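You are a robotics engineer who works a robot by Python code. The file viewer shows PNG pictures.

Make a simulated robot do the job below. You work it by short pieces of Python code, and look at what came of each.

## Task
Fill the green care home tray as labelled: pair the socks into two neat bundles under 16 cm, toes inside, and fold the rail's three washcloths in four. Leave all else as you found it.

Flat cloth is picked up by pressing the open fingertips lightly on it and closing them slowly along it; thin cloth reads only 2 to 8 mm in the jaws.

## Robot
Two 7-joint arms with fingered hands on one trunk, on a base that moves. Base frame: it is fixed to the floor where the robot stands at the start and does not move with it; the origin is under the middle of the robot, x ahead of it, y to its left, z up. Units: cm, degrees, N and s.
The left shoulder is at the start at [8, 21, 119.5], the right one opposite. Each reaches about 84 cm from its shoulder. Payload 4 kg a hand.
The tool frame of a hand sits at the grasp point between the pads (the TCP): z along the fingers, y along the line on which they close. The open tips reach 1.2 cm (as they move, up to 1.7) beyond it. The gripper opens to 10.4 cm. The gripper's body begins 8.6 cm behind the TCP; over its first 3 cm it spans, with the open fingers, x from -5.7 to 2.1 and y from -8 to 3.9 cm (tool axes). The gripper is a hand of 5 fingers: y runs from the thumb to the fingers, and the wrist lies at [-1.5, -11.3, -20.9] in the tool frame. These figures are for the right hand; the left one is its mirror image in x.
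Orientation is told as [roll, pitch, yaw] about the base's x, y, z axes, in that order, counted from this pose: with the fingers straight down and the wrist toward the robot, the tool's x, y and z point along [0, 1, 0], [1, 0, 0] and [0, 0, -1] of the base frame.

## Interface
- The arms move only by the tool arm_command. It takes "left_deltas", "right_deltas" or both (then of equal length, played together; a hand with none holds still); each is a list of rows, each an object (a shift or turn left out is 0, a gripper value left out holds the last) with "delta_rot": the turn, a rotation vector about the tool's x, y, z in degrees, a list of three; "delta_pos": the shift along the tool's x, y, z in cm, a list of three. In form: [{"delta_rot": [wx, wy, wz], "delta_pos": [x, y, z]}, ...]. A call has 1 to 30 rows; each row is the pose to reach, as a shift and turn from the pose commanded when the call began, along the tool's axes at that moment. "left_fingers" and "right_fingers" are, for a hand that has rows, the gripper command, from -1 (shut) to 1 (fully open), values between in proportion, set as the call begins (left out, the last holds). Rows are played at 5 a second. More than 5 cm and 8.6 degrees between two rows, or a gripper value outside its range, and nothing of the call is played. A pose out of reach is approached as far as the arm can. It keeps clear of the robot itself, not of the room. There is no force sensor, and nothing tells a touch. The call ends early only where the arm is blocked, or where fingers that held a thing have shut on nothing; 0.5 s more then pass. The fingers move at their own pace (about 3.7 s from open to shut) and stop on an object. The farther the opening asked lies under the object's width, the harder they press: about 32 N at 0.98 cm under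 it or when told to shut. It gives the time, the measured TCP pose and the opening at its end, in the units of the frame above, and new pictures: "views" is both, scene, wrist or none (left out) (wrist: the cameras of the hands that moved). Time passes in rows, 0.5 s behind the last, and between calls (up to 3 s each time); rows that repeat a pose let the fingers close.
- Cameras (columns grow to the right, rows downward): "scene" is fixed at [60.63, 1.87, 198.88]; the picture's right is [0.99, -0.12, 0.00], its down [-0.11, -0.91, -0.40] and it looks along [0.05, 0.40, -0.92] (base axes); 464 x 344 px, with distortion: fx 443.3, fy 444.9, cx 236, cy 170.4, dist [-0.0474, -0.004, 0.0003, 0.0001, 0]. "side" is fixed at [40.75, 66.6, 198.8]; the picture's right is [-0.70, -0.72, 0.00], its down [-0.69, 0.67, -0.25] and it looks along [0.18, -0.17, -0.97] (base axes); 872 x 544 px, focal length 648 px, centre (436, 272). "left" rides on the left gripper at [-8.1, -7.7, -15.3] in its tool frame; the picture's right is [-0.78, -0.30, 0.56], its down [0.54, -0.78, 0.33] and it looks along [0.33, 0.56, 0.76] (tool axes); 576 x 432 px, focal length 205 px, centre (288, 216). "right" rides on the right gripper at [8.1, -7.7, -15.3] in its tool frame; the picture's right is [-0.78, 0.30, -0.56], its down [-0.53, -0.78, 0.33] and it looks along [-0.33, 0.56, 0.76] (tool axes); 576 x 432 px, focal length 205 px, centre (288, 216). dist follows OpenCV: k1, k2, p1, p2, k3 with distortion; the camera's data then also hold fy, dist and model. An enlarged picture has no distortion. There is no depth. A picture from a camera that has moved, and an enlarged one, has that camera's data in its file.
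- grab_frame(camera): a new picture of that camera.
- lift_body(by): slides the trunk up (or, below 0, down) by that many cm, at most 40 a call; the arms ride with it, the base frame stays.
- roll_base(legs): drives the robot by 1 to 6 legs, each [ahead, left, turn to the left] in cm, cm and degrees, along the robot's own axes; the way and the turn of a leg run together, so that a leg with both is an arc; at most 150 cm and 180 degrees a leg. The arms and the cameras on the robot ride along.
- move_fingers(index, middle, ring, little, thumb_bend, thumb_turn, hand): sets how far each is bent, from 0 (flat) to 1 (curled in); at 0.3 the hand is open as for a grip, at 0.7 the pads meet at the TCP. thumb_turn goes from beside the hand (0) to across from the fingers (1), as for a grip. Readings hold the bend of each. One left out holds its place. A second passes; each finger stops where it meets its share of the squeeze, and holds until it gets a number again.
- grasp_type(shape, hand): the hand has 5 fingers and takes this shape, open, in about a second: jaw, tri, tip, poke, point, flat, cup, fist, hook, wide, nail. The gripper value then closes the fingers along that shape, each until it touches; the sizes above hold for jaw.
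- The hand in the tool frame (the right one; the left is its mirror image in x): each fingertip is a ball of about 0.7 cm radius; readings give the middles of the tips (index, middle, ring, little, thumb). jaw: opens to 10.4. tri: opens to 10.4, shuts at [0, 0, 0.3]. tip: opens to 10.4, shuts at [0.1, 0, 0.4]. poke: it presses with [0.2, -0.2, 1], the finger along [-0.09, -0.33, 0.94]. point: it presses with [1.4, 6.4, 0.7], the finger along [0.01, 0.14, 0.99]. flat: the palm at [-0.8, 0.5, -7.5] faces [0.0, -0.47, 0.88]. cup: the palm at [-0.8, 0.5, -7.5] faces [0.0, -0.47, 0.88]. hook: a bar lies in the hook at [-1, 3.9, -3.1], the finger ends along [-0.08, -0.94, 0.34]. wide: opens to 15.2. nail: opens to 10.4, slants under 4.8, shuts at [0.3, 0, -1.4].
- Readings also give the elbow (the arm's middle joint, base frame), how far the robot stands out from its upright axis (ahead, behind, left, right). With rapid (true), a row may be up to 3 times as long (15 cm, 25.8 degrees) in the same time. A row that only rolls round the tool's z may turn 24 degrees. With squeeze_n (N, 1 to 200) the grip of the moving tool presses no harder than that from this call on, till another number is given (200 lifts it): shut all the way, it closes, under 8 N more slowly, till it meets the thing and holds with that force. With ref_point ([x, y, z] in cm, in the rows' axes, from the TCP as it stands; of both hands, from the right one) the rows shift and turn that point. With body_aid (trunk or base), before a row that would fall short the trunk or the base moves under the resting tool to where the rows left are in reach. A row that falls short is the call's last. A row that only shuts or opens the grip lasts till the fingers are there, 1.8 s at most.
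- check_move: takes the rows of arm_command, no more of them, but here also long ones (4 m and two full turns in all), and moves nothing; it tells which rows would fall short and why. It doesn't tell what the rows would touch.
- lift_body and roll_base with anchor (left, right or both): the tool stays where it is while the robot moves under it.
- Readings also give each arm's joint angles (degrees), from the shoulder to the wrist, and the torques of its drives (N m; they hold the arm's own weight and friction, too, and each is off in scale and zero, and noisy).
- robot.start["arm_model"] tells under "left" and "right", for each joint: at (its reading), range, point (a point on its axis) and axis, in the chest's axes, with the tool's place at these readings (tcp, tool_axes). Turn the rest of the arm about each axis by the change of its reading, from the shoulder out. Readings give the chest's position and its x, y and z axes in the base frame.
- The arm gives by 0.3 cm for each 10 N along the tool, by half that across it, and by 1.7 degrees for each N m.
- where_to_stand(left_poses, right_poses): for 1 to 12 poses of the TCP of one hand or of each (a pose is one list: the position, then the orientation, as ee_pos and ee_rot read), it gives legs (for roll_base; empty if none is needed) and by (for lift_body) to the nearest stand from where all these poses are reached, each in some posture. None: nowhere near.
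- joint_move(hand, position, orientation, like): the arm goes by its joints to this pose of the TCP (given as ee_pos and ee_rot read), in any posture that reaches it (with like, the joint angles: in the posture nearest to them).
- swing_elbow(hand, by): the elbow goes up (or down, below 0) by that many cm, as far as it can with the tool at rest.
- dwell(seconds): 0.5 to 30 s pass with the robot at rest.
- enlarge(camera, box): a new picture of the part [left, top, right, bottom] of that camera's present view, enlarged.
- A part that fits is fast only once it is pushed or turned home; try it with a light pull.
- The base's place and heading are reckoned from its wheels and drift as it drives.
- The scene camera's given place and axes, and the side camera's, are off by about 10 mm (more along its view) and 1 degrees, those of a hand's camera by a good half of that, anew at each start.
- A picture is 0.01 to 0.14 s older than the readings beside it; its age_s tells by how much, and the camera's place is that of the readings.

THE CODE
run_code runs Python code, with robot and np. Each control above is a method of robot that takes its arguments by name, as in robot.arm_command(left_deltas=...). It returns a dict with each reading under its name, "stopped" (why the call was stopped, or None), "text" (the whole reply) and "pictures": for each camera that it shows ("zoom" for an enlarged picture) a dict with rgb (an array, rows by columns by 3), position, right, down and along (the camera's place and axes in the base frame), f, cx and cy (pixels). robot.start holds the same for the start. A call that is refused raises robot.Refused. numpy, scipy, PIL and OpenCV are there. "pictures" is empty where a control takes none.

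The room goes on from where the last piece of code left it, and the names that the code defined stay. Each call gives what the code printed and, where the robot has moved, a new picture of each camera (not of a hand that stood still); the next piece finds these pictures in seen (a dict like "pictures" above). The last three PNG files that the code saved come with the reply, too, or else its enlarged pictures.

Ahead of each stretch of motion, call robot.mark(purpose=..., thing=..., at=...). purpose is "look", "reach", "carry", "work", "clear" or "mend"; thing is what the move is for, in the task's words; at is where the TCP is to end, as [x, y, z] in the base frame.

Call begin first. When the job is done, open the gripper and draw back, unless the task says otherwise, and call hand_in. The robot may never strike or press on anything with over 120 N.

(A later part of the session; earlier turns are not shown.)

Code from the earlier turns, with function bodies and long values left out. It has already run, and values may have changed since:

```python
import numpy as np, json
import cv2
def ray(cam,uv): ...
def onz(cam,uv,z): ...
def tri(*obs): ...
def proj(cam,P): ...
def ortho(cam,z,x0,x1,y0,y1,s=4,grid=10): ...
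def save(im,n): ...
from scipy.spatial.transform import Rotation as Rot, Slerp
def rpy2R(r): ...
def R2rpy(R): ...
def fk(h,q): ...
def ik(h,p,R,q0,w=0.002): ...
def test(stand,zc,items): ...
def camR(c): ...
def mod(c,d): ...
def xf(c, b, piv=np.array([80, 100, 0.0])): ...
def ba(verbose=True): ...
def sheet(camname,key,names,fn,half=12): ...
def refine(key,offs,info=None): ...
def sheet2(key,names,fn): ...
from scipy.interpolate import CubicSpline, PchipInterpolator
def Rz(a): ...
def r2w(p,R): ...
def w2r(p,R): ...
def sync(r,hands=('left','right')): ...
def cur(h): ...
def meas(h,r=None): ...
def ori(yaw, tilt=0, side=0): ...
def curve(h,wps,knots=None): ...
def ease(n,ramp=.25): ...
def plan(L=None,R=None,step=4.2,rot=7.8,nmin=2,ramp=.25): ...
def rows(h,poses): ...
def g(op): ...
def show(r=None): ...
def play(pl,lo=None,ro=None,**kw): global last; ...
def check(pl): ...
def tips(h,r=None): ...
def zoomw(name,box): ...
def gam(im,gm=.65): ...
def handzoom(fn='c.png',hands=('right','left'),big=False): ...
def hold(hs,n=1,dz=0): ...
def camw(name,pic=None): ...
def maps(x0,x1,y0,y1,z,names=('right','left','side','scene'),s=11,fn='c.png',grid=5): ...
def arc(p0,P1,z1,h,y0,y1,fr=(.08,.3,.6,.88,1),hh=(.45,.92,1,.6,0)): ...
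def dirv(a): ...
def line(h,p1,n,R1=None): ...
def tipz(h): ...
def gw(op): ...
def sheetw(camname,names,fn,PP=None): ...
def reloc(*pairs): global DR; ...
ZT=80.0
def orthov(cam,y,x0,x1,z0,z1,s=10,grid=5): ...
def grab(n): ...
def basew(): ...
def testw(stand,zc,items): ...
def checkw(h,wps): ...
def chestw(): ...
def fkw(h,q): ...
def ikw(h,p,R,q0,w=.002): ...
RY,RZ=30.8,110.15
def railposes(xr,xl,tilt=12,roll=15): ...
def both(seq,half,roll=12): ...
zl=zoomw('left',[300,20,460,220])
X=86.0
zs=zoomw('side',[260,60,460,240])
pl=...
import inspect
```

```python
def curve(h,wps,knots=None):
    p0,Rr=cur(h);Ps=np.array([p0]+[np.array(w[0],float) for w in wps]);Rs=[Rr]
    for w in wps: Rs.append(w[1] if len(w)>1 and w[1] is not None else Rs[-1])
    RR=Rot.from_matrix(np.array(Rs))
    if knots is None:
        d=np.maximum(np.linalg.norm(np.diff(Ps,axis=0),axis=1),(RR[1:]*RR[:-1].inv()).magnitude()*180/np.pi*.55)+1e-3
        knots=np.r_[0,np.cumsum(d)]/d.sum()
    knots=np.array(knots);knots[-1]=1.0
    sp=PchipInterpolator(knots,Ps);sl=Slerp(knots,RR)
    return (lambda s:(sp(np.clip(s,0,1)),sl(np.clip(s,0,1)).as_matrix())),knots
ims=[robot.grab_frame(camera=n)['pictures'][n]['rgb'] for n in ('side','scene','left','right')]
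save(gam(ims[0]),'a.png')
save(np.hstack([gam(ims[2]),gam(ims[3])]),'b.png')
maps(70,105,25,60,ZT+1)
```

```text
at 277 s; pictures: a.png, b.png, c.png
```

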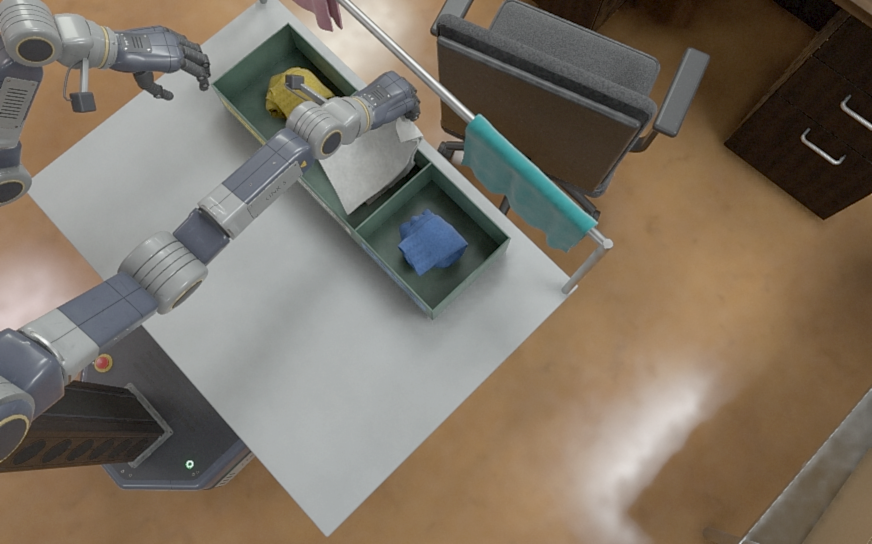

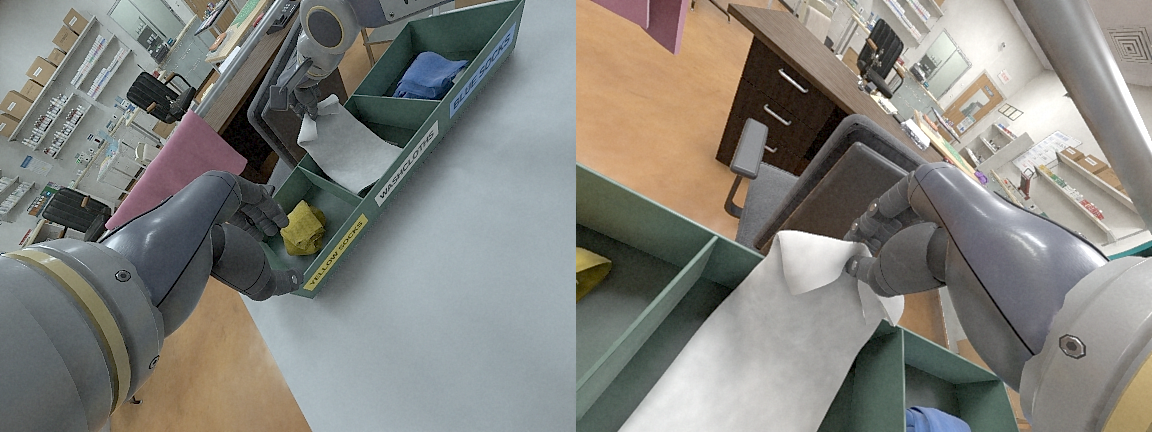

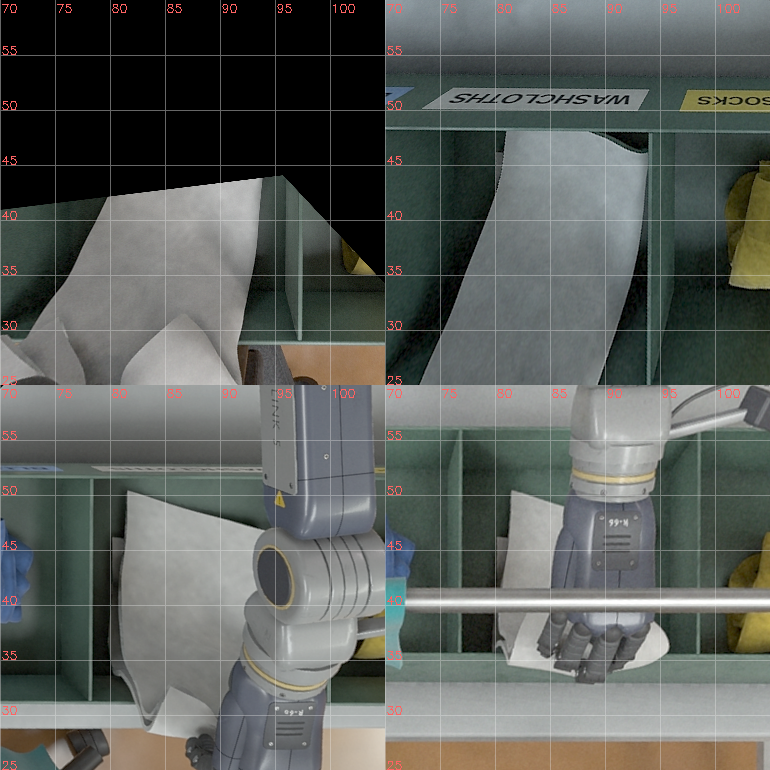

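```python
X=86.0
pl=plan(R=[((X,38,ZT+18),ori(-90,12)),((X,47,ZT+28),ori(-90,5)),((X,54,ZT+33.5),ori(-90,0)),((X,59.5,ZT+31),ori(-90,0)),((X,58.5,ZT+26.3),ori(-90,0))],step=3.2)
check(pl)
robot.mark(purpose='mend',thing='white washcloth',at=[84.6,55.8,ZT+26.3])
play(pl);show()
handzoom(hands=('left','right'),big=True)
```

```text
19 rows: every row is in reach
right fingertips at the last pose, as now bent (base frame): [[84.8, 55.2, 105.8], [82.8, 55.1, 105.8], [81.2, 55.7, 106.3], [79.8, 55.6, 107.5], [83.8, 56.9, 106.0]]
left p [108.02  58.14 103.99] err [ 0.02  0.14 -0.01] rpy [   0.    -5.  -114.8] open 4.29 q [  4.  27. -13. 106.  16. -91.  -9.] elb [118.  87. 102.]
right p [ 86.08  58.51 106.3 ] err [0.08 0.01 0.  ] rpy [ -0.1  -0.1 -89.9] open 0.0 q [ -33.   35.   23.  106.  -18. -100.   -1.] elb [ 84.  86. 104.]
t 281.4 stopped None chest [96.17, 106.68, 129.73]
at 282 s; pictures: scene, right, side, c.png
```

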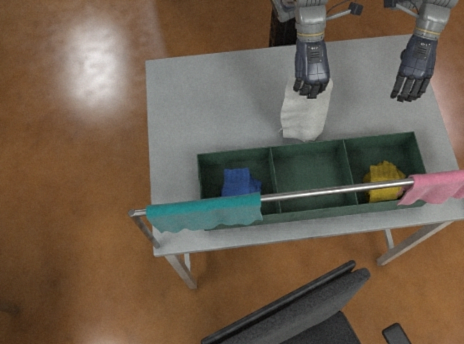

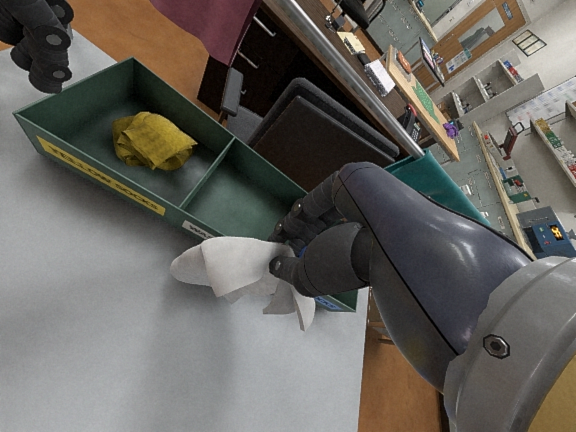

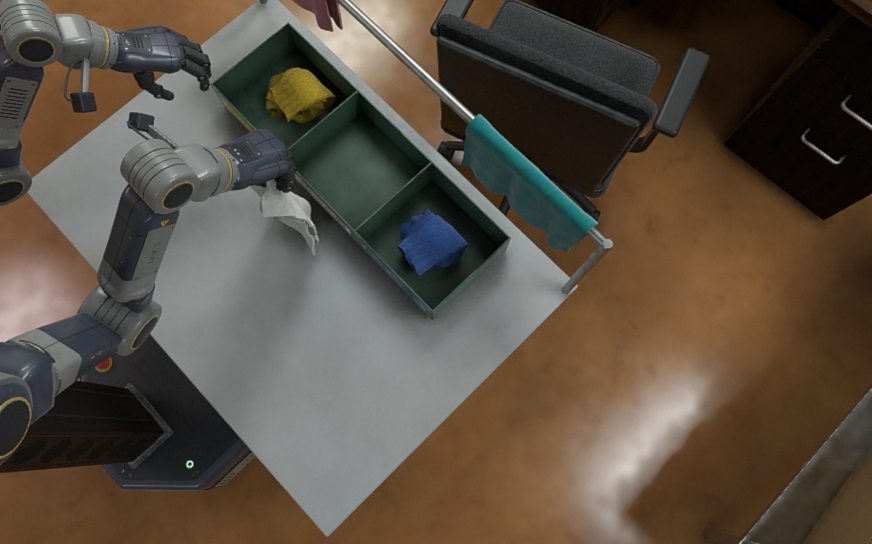

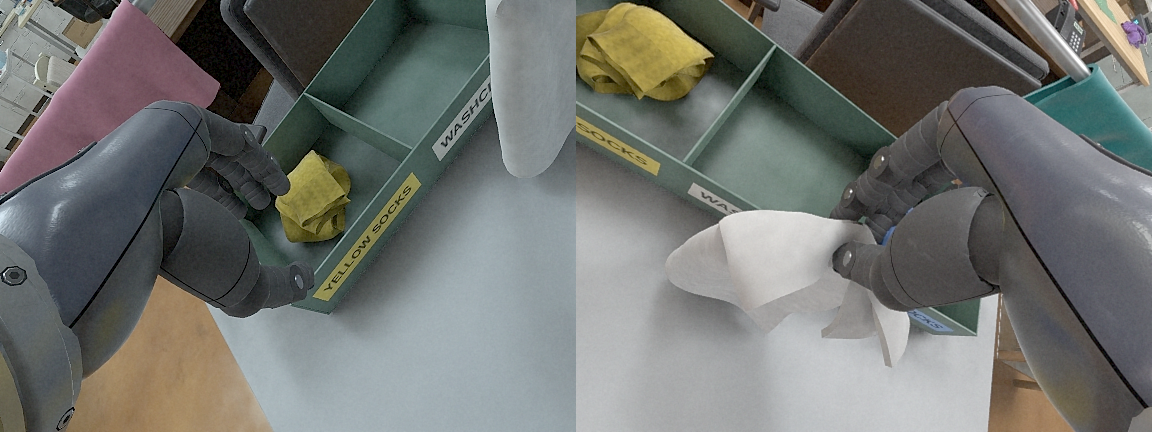

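```python
pl=plan(R=[((X,52.5,ZT+25),ori(-90,3)),((X,46,ZT+21),ori(-90,8)),((X,41,ZT+16.5),ori(-90,13)),((X,38,ZT+14.3),ori(-90,16))],step=2.2)
check(pl)
robot.mark(purpose='carry',thing='white washcloth',at=[84.6,35.3,ZT+14.3])
play(pl);show()
maps(70,105,28,63,ZT+7,names=('left','side'),s=14)
```

```text
15 rows: every row is in reach
right fingertips at the last pose, as now bent (base frame): [[84.5, 34.7, 94.1], [82.5, 34.5, 94.0], [80.9, 35.3, 94.3], [79.5, 35.5, 95.5], [83.5, 36.3, 93.6]]
left p [108.02  58.16 103.99] err [ 0.02  0.16 -0.01] rpy [   0.    -5.  -114.8] open 4.29 q [  4.  27. -13. 106.  16. -91.  -9.] elb [118.  87. 102.]
right p [86.07 37.95 94.28] err [ 0.07 -0.05 -0.02] rpy [ -0.1 -15.7 -89.8] open 0.0 q [-21.  42.  22.  56. -17. -43.   3.] elb [ 82.  82. 106.]
t 286.5 stopped None chest [96.17, 106.64, 129.73]
at 287 s; pictures: scene, right, side, c.png
```

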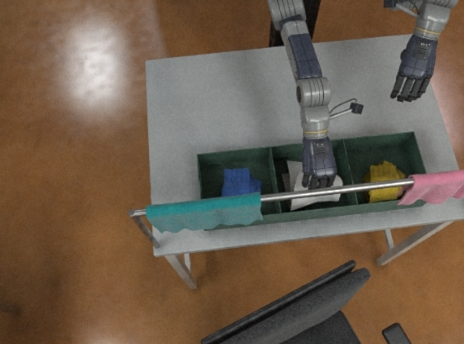

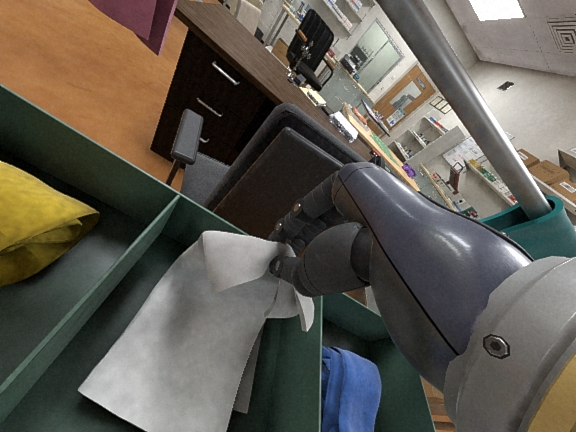

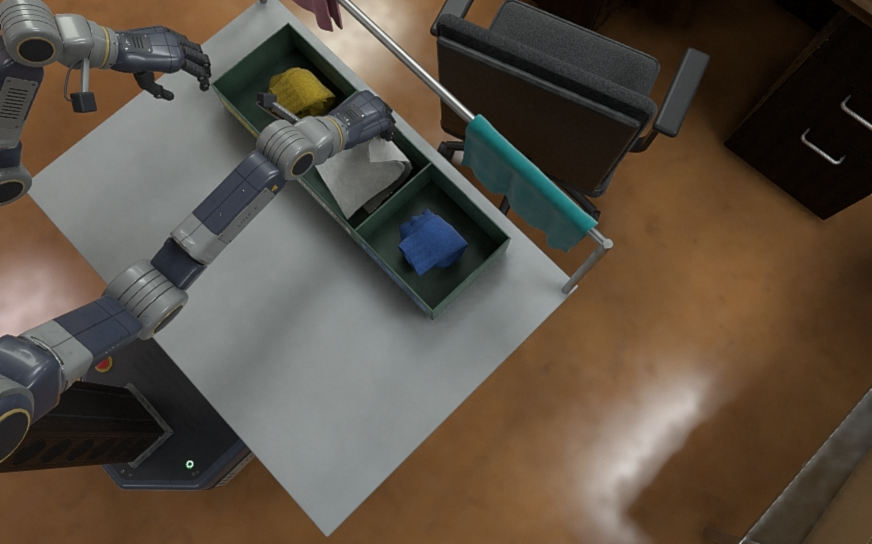

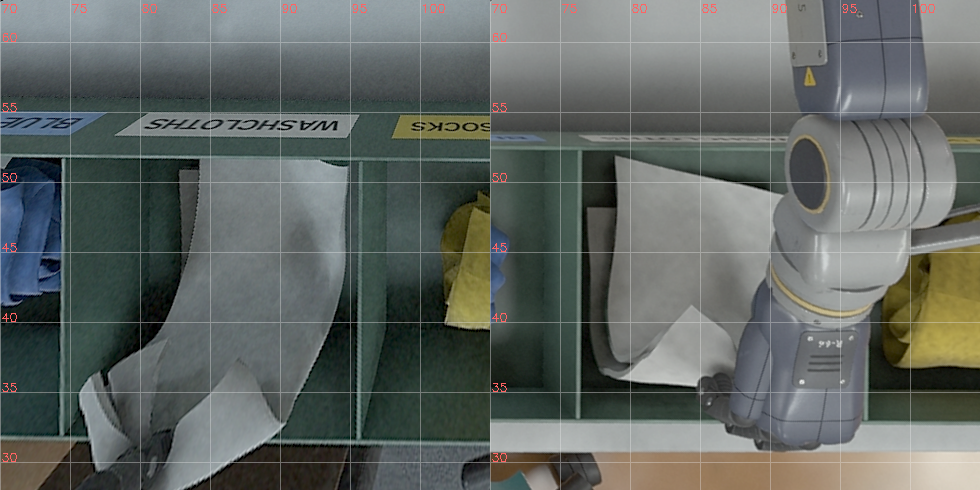

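```python
zs=zoomw('side',[290,110,435,230]);zr=zoomw('right',[60,200,350,432]);zl=zoomw('left',[290,90,420,210]);zc=zoomw('scene',[270,140,350,215])
save(gam(zs['rgb']),'a.png');save(gam(zr['rgb']),'b.png');save(gam(zl['rgb']),'c.png')
print(zs['rgb'].shape,zr['rgb'].shape,zl['rgb'].shape)
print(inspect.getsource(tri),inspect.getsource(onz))
```

```text
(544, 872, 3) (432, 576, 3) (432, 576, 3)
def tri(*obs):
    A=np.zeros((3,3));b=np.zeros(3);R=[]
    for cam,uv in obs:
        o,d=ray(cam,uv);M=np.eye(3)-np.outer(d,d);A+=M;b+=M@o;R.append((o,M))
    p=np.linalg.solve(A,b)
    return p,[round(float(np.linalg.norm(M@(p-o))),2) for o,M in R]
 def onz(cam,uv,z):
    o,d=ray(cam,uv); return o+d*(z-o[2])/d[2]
at 287 s; pictures: a.png, b.png, c.png
```

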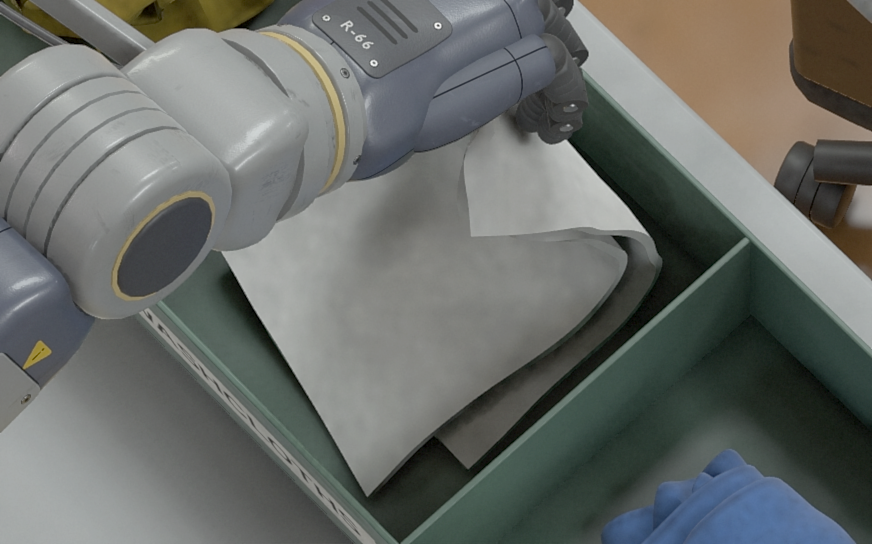

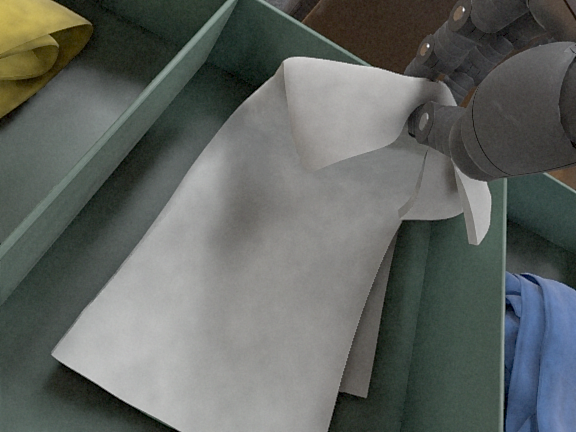

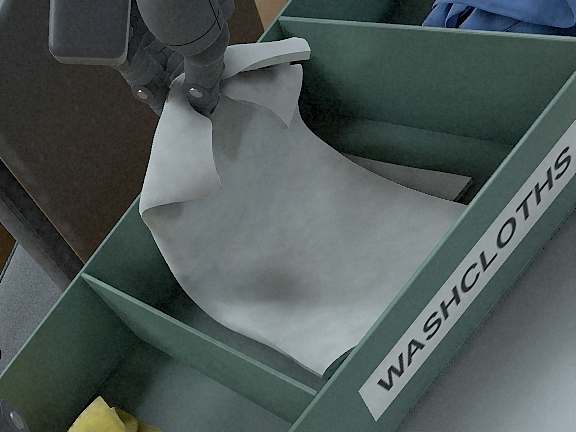

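```python
print('outer low corner',tri((zs,(468,468)),(zr,(368,397)),(zl,(471,177))))
print('fold low corner',tri((zr,(52,354)),(zl,(323,377))))
print('inner low corner z81.3',onz(zs,(366,496),81.3),'z83',onz(zs,(366,496),83),'z85',onz(zs,(366,496),85))
print('inner low corner',tri((zs,(366,496)),(zc,(0,0)))[0])
print('outer top corner',tri((zs,(470,236)),(zr,(476,244)),(zl,(309,48))))
print('inner top corner',tri((zr,(402,218)),(zl,(290,127))))
print('fold top corner',tri((zr,(308,168)),(zl,(221,187))))
save(gam(zc['rgb']),'a.png')
```

```text
outer low corner (array([78.8 , 47.22, 81.07]), [0.05, 0.02, 0.06])
fold low corner (array([93.39, 48.22, 81.94]), [0.05, 0.05])
inner low corner z81.3 [80.84 51.16 81.3 ] z83 [80.26 51.39 83.  ] z85 [79.58 51.65 85.  ]
inner low corner [74.3  52.46 95.27]
outer top corner (array([81.89, 42.64, 93.04]), [0.03, 0.12, 0.13])
inner top corner (array([83.72, 41.36, 89.4 ]), [0.02, 0.02])
fold top corner (array([89.5 , 42.13, 91.61]), [0.11, 0.11])
at 287 s; pictures: a.png
```

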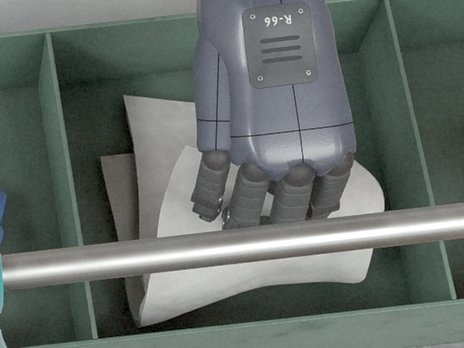

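```python
def ang(c,p,a,b,z):
    P0,A,B=[onz(c,q,z) for q in (p,a,b)];u=A-P0;v=B-P0
    return P0.round(1),A.round(1),B.round(1),np.degrees(np.arccos(u@v/np.linalg.norm(u)/np.linalg.norm(v))).round(1)
print(ang(zs,(366,496),(300,385),(440,428),81.3))
print(ang(zs,(468,468),(437,437),(560,385),81.0))
print(ang(zc,(124,95),(195,103),(136,160),81.3))
print(ang(zc,(102,157),(133,155),(111,220),81.0))
print(ang(zr,(52,354),(180,431),(110,280),81.6))
print('inner low', tri((zs,(366,496)),(zc,(124,95))))
```

```text
(array([80.8, 51.2, 81.3]), array([86.5, 49.8, 81.3]), array([80.9, 46.9, 81.3]), np.float64(75.9))
(array([78.9, 47.2, 81. ]), array([80.8, 47.2, 81. ]), array([78.9, 41.8, 81. ]), np.float64(90.0))
(array([80.9, 51. , 81.3]), array([85.2, 49.9, 81.3]), array([81. , 46.6, 81.3]), np.float64(75.6))
(array([79. , 47.1, 81. ]), array([80.9, 47. , 81. ]), array([78.9, 43. , 81. ]), np.float64(88.5))
(array([93.4, 48.2, 81.6]), array([87.6, 49.6, 81.6]), array([93.2, 45.6, 81.6]), np.float64(97.9))
inner low (array([80.97, 51.12, 80.95]), [0.01, 0.01])
at 287 s; pictures: none, as the robot has not moved
```

```python
pl=plan(R=[((X,38.3,ZT+11.5),ori(-90,12)),((X,41,ZT+8.7),ori(-90,5)),((X,44,ZT+6.0),ori(-90,-3)),((X,45.5,ZT+4.6),ori(-90,-8))],step=1.7)
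check(pl)
robot.mark(purpose='work',thing='white washcloth',at=[84.6,42.8,ZT+4.6])
play(pl);show()
zs=zoomw('side',[290,110,435,230]);zr=zoomw('right',[60,170,400,432]);zl=zoomw('left',[290,90,420,210]);zc=zoomw('scene',[270,140,350,215])
save(np.hstack([gam(zr['rgb']),gam(zl['rgb'])]),'b.png')
maps(73,99,31,55,ZT+2,names=('side','scene'),s=20)
```

```text
12 rows: every row is in reach
right fingertips at the last pose, as now bent (base frame): [[84.6, 42.2, 84.0], [82.6, 42.2, 84.0], [81.0, 42.8, 84.6], [79.6, 42.5, 85.8], [83.7, 44.0, 84.5]]
left p [108.03  58.14 103.99] err [ 0.03  0.14 -0.01] rpy [   0.    -5.  -114.8] open 4.29 q [  4.  27. -13. 106.  16. -91.  -9.] elb [118.  87. 102.]
right p [86.07 45.43 84.63] err [ 0.07 -0.07  0.03] rpy [  0.1   8.1 -89.9] open 0.0 q [-20.  43.  25.  46. -18. -58.   2.] elb [ 82.  81. 107.]
t 289.4 stopped None chest [96.18, 106.63, 129.76]
at 289 s; pictures: scene, right, side, b.png, c.png
```

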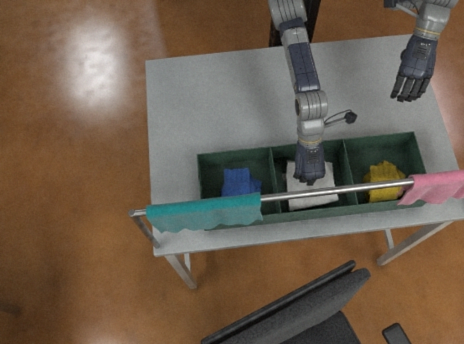

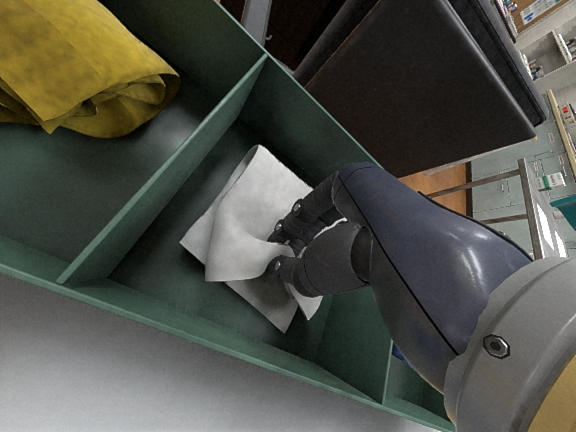

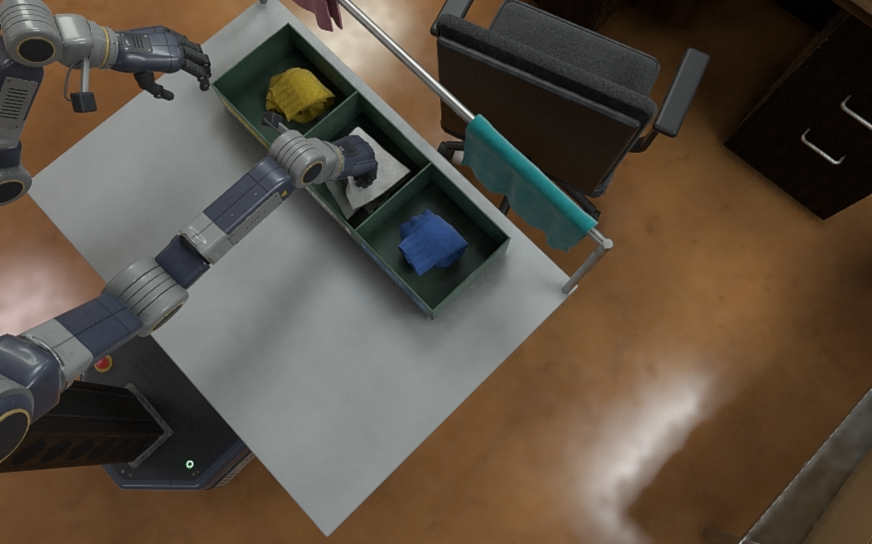

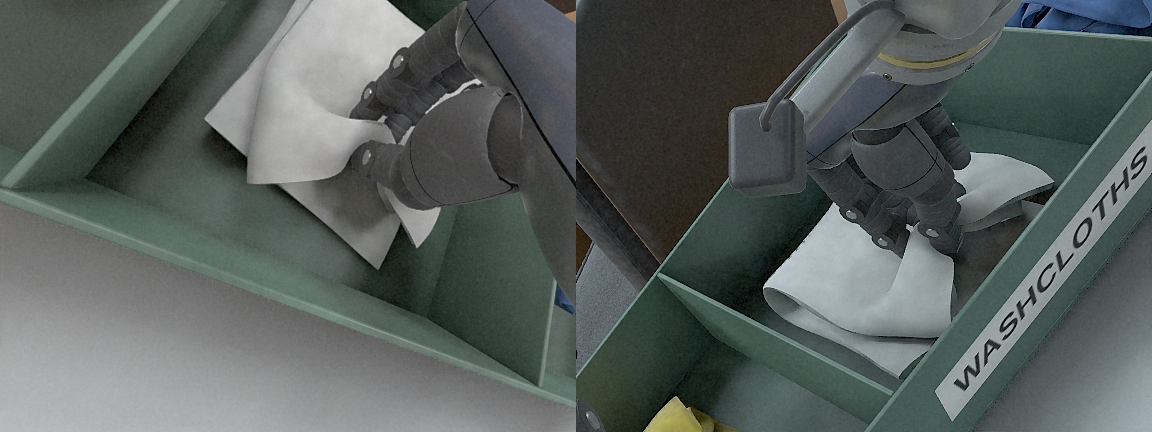

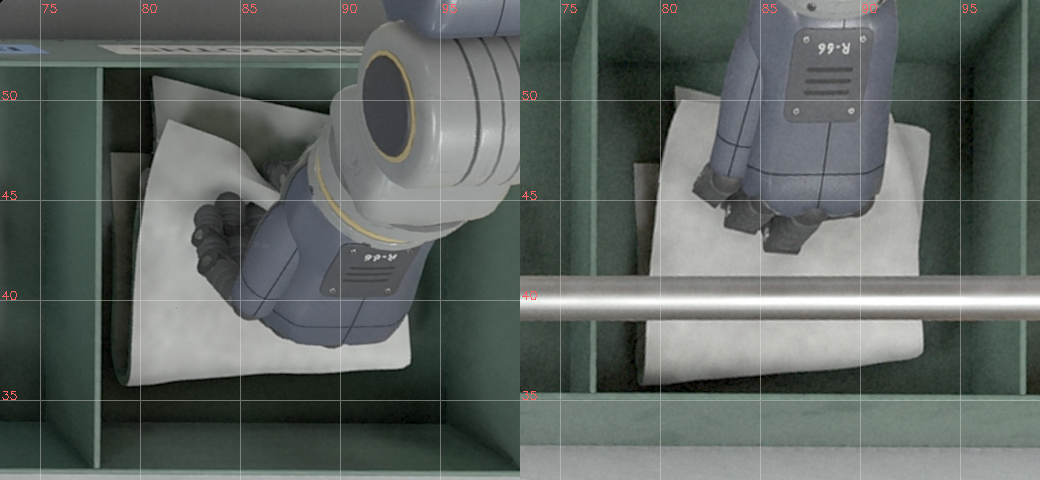

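```python
robot.mark(purpose='clear',thing='white washcloth',at=[86,48,ZT+22])
p,Rr=cur('right')
play({'right':line('right',p+[0,0.7,0.6],6)},ro=3.2)
pl=plan(R=[((X,46.2,ZT+10),ori(-90,-6)),((X+1.5,48,ZT+20),ori(-90,0)),((X+4,50,ZT+28),ori(-90,5,3))],step=3.5)
play(pl,ro=4.3);show()
maps(73,99,31,55,ZT+1.5,s=18)
```

```text
left p [108.04  58.13 103.99] err [ 0.04  0.13 -0.01] rpy [   0.    -5.  -114.8] open 4.29 q [  4.  27. -13. 106.  16. -91.  -9.] elb [118.  87. 102.]
right p [ 90.09  50.03 108.04] err [0.09 0.03 0.04] rpy [  2.8  -4.8 -90.2] open 4.31 q [-31.  45.  22.  89. -20. -88.   3.] elb [ 86.  82. 107.]
t 293.2 stopped None chest [96.19, 106.65, 129.74]
at 293 s; pictures: scene, right, side, c.png
```

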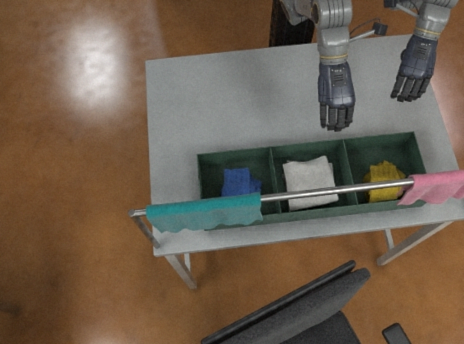

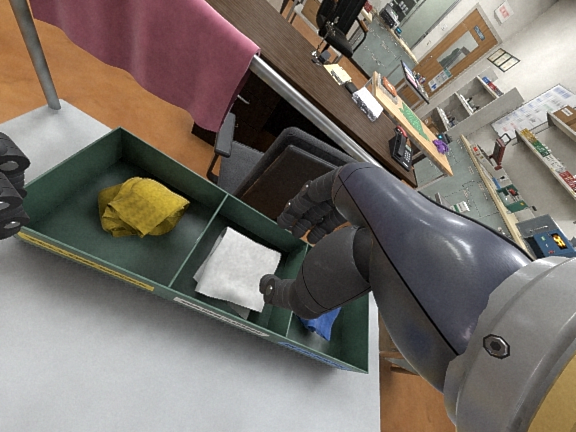

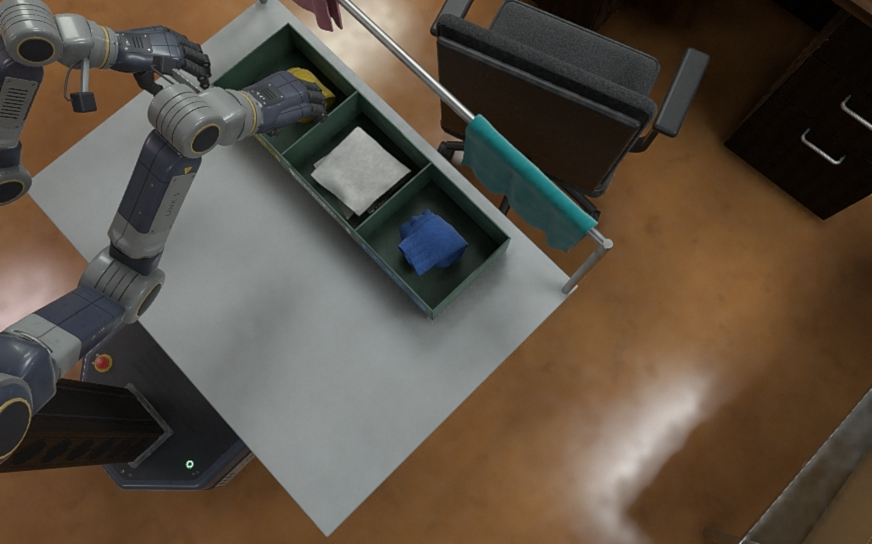

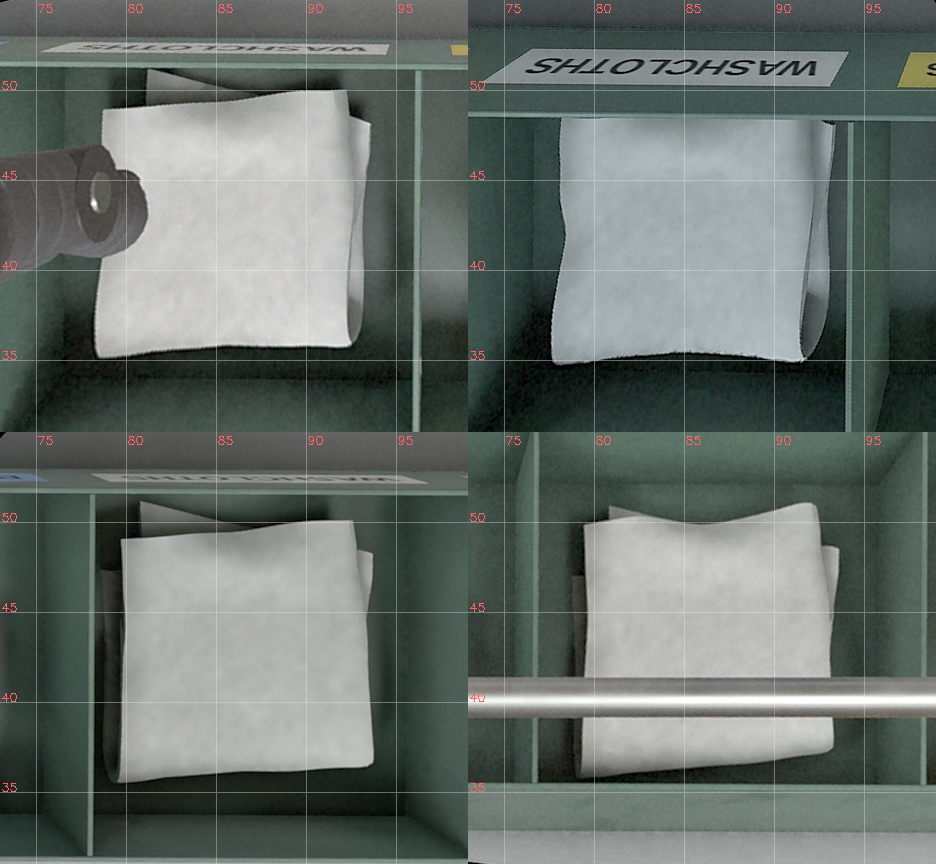

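```python
zr=zoomw('right',[180,215,310,325]);zl=zoomw('left',[300,100,410,200]);zs=zoomw('side',[290,110,435,230]);zc=zoomw('scene',[270,140,350,215])
save(np.hstack([gam(zr['rgb']),gam(zl['rgb'])]),'a.png')
save(np.hstack([gam(zs['rgb']),cv2.resize(gam(zc['rgb']),(734,544))]),'b.png')
```

```text
at 293 s; pictures: a.png, b.png
```

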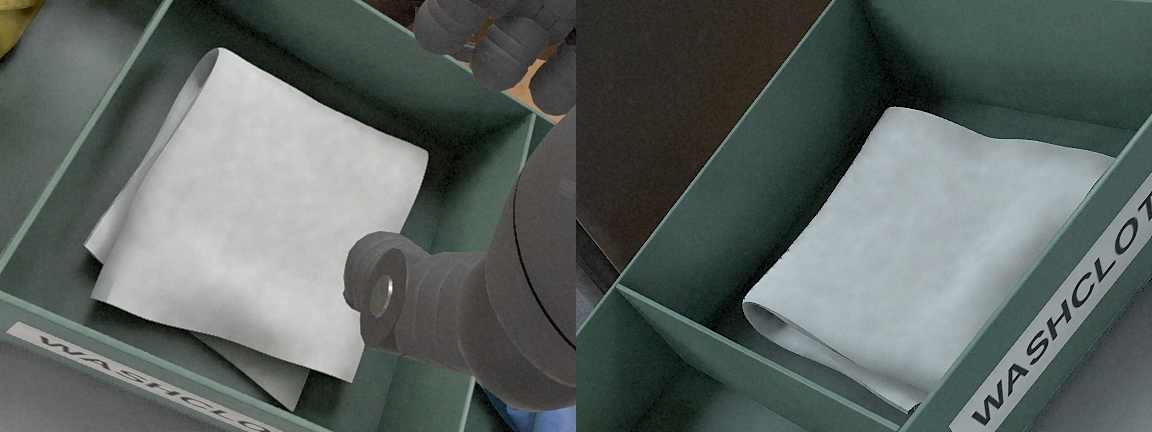

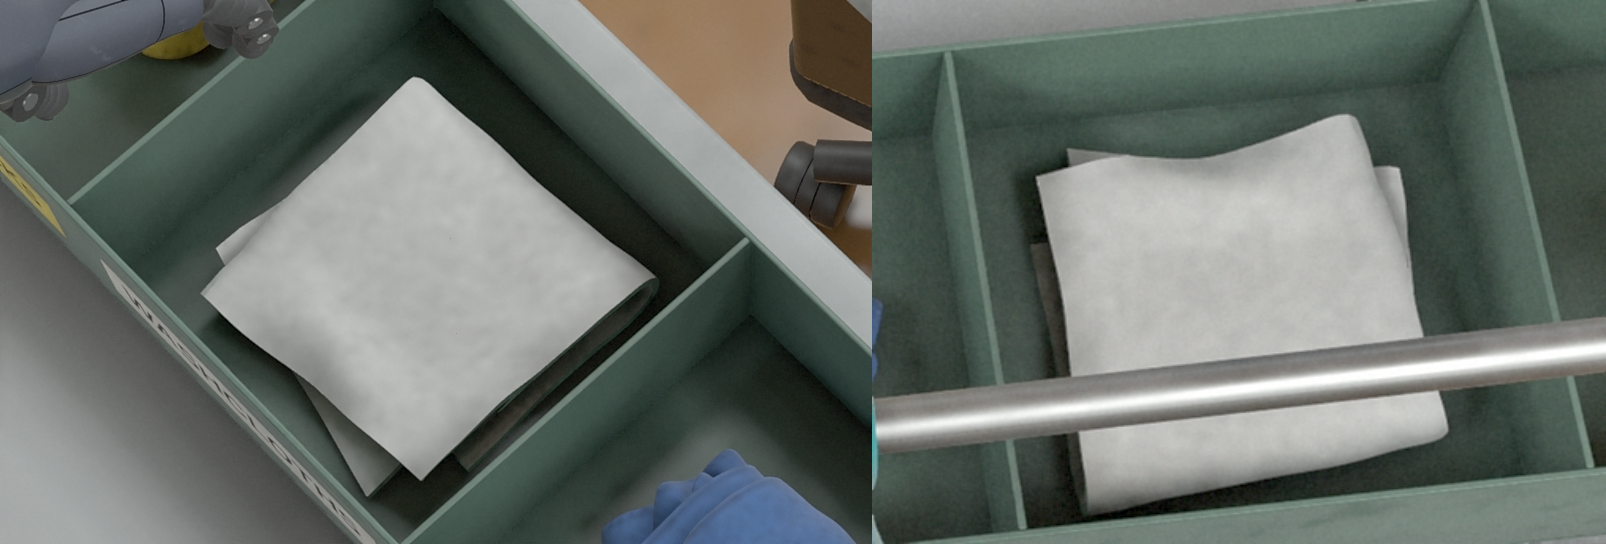

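```python
sc=lambda u,v:((u-872)*464/734,v*344/544)
print('top free',tri((zs,(420,481)),(zr,(353,383)),(zc,sc(1037,176))))
print('top fold',tri((zs,(202,293)),(zr,(92,297)),(zc,sc(1355,116))))
print('top mid',tri((zs,(300,378)),(zr,(195,332)),(zc,sc(1190,158))))
print('bend free',tri((zs,(655,280)),(zr,(427,152)),(zl,(892-576,107))))
print('bend fold',tri((zs,(416,78)),(zr,(220,48)),(zl,(748-576,300))))
cr=camw('right',robot.grab_frame(camera='right')['pictures']['right']);cl=camw('left',robot.grab_frame(camera='left')['pictures']['left'])
save(np.vstack([orthov(cr,RY+.8,95,132,92,114,s=20),orthov(cl,RY+.8,95,132,92,114,s=20)]),'a.png')
z1=zoomw('right',[0,0,290,215]);save(gam(z1['rgb']),'b.png')
```

```text
top free (array([79.24, 49.31, 82.97]), [0.05, 0.03, 0.04])
top fold (array([92.08, 50.32, 82.7 ]), [0.14, 0.19, 0.17])
top mid (array([86.48, 49.78, 81.19]), [0.32, 0.62, 0.91])
bend free (array([78.87, 36.09, 82.79]), [0.09, 0.22, 0.29])
bend fold (array([92.45, 37.29, 83.79]), [0.07, 0.23, 0.28])
at 293 s; pictures: a.png, b.png
```

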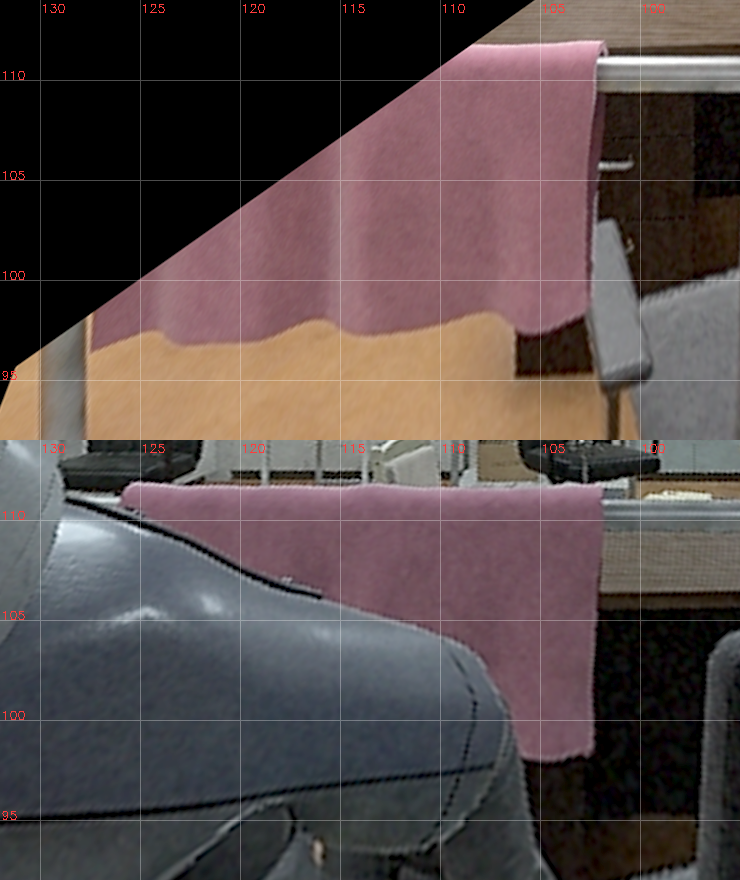

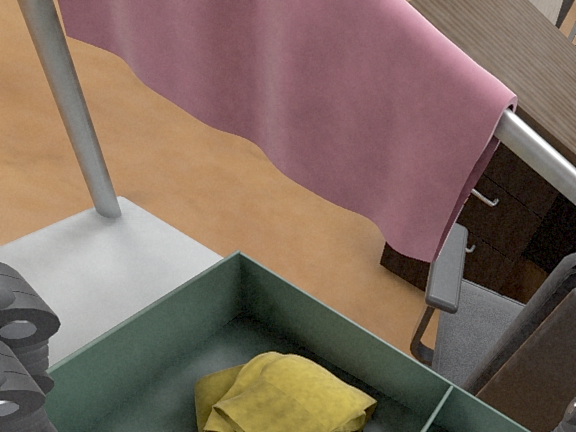

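```python
print('post base',onz(z1,(109,209),80))
c=zoomw('side',[240,0,385,91]);save(gam(c['rgb']),'a.png')
for t in (12,16,20):
    (pR,oR),(pL,oL)=railposes(105.2,122.3,tilt=t,roll=12)
    up=np.array([0,np.sin(np.radians(t)),np.cos(np.radians(t))])
    print(t)
    checkw('right',[(pR+7.5*up,oR),(pR-.3*up,oR),(pR+[0,4,13],oR)])
    checkw('left',[(pL+7.5*up,oL),(pL-.3*up,oL),(pL+[0,4,13],oL)])
print(basew())
```

```text
post base [130.07  30.46  80.  ]
12
right hand would fall short: row 2 (row 2: joint 4 at its end (1 is at the shoulder); short by 1.0 cm and 0.0 degrees; another posture of the arm reaches the last pose; with body_aid the robot looks for a place from which the rows are in reach)
every row is in reach
16
every row is in reach
every row is in reach
20
every row is in reach
every row is in reach
(array([ 97.19, 110.32]), np.float64(-90.08187136895248))
at 293 s; pictures: scene, side, a.png
```

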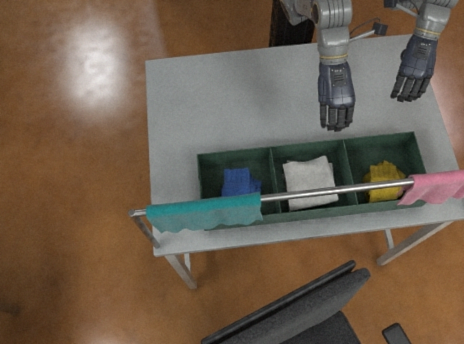

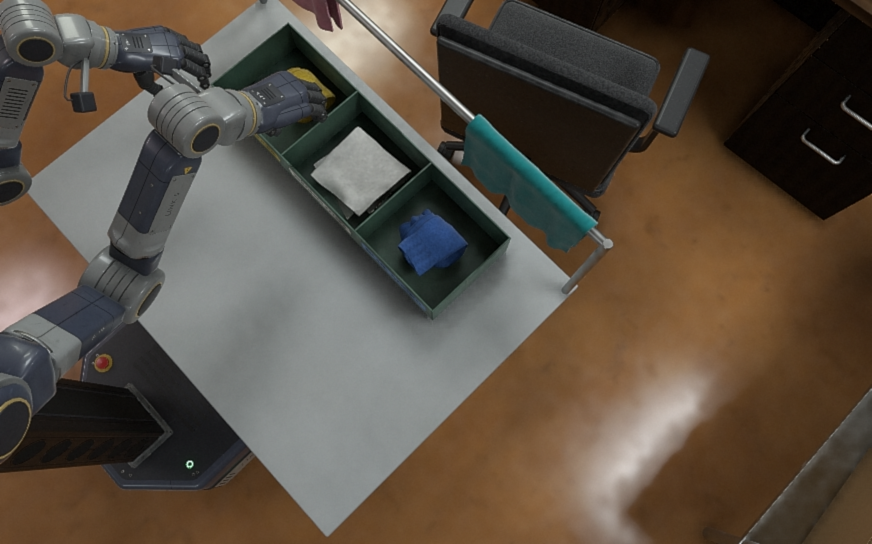

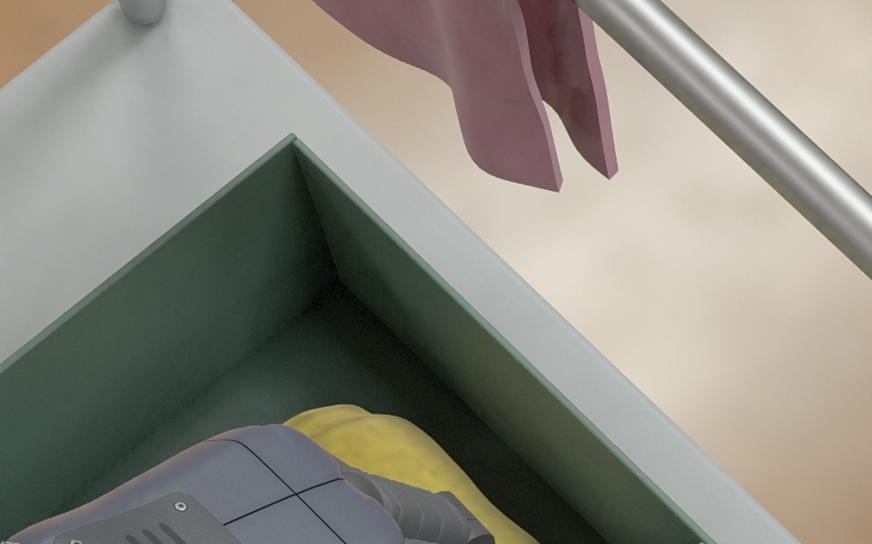

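```python
TL=16
(pR,oR),(pL,oL)=railposes(105.2,122.3,tilt=TL,roll=12)
up=np.array([0,np.sin(np.radians(TL)),np.cos(np.radians(TL))])
pl=plan(R=[((97,44,116),ori(-90,13,11)),(pR+8*up,oR),(pR+4*up,oR)],L=[((117,47,115),ori(-98,13,-11)),(pL+8*up,oL),(pL+4*up,oL)],step=3.4)
check(pl)
robot.mark(purpose='reach',thing='pink washcloth',at=list(np.round(pR-[1.4,2.7,0],1)))
play(pl,lo=4.5,ro=4.5);show()
handzoom(big=True)
```

```text
16 rows: every row is in reach
left fingertips at the last pose, as now bent (base frame): [[119.3, 26.1, 114.8], [121.0, 25.9, 114.4], [122.7, 25.9, 114.5], [124.3, 26.0, 115.4], [120.0, 31.6, 113.1]]
right fingertips at the last pose, as now bent (base frame): [[103.4, 26.2, 114.7], [101.8, 26.1, 114.3], [100.1, 26.1, 114.4], [98.4, 26.1, 115.3], [102.9, 31.8, 113.0]]
left p [122.42  32.15 114.21] err [0.09 0.21 0.07] rpy [-12.3 -16.1 -90.1] open 4.49 q [ 10.  68.   0.  46.  20. -63.  -9.] elb [122.  72. 117.]
right p [105.21  31.89 114.16] err [ 0.04 -0.05  0.02] rpy [ 11.9 -16.1 -90. ] open 4.47 q [-27.  79.  16.  25. -25. -49.  25.] elb [ 88.  73. 122.]
t 297.6 stopped None chest [96.27, 106.51, 129.74]
at 298 s; pictures: scene, right, left, side, c.png
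```

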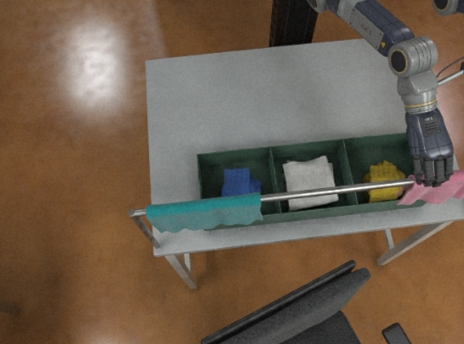

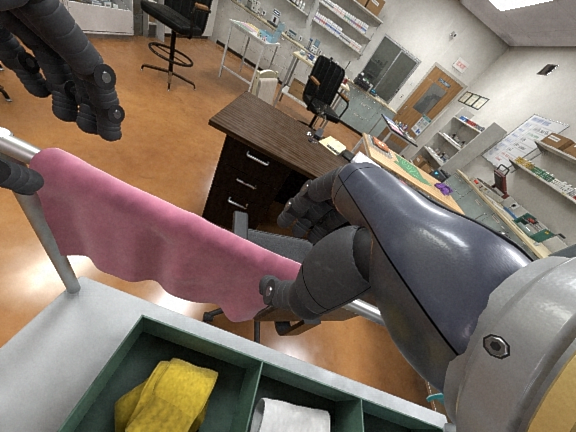

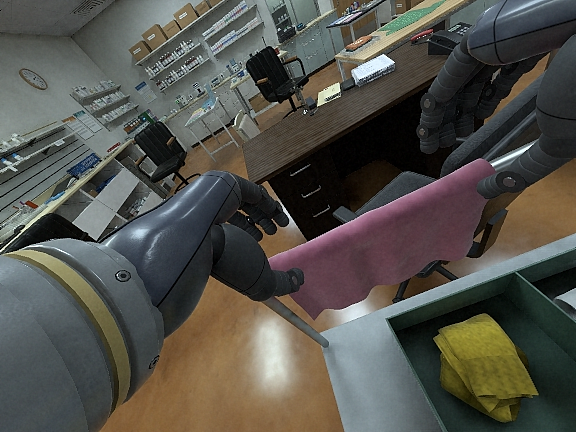

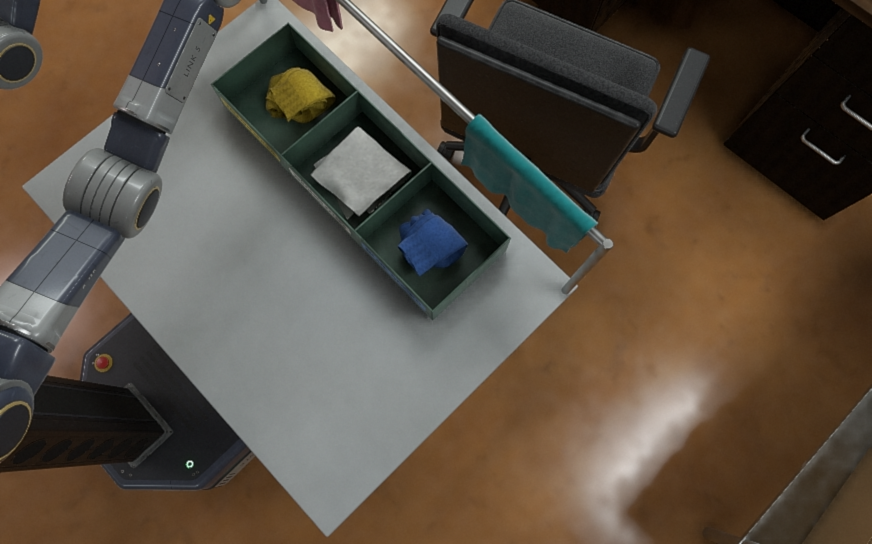

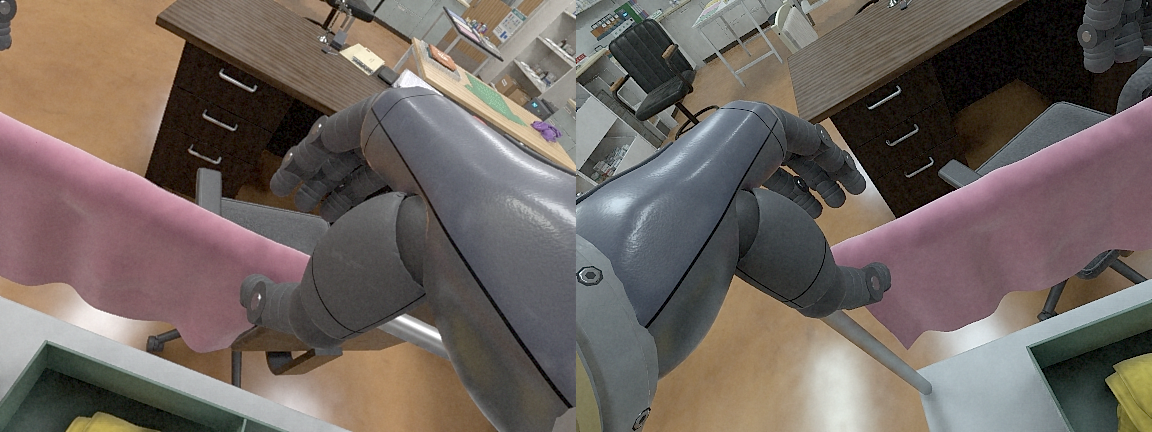

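```python
def overlay(h,box,pts,lines=()):
    z=zoomw(h,box);im=gam(z['rgb']).copy()
    for p in pts:
        u=proj(z,np.array(p,float));cv2.circle(im,(int(u[0]),int(u[1])),3,(0,255,0),-1)
    for a,b in lines:
        u=proj(z,np.array(a,float));v=proj(z,np.array(b,float));cv2.line(im,tuple(int(k) for k in u),tuple(int(k) for k in v),(255,255,0),1)
    return im,z
pts=[(x,RY,RZ) for x in (95,98,102,125.7,129.5)]+[(129.5,RY,80)]
a,za=overlay('right',[0,100,160,220],pts,[((100,RY,RZ),(130,RY,RZ))]);b,zb=overlay('right',[290,240,450,360],pts,[((90,RY,RZ),(110,RY,RZ))])
c,zc_=overlay('left',[416,100,576,220],pts,[((90,RY,RZ),(110,RY,RZ))]);d,zd=overlay('left',[200,220,360,360],pts,[((110,RY,RZ),(130,RY,RZ))])
save(np.vstack([np.hstack([a,b]),np.hstack([c,d])]),'a.png')
```

```text
at 298 s; pictures: a.png
```

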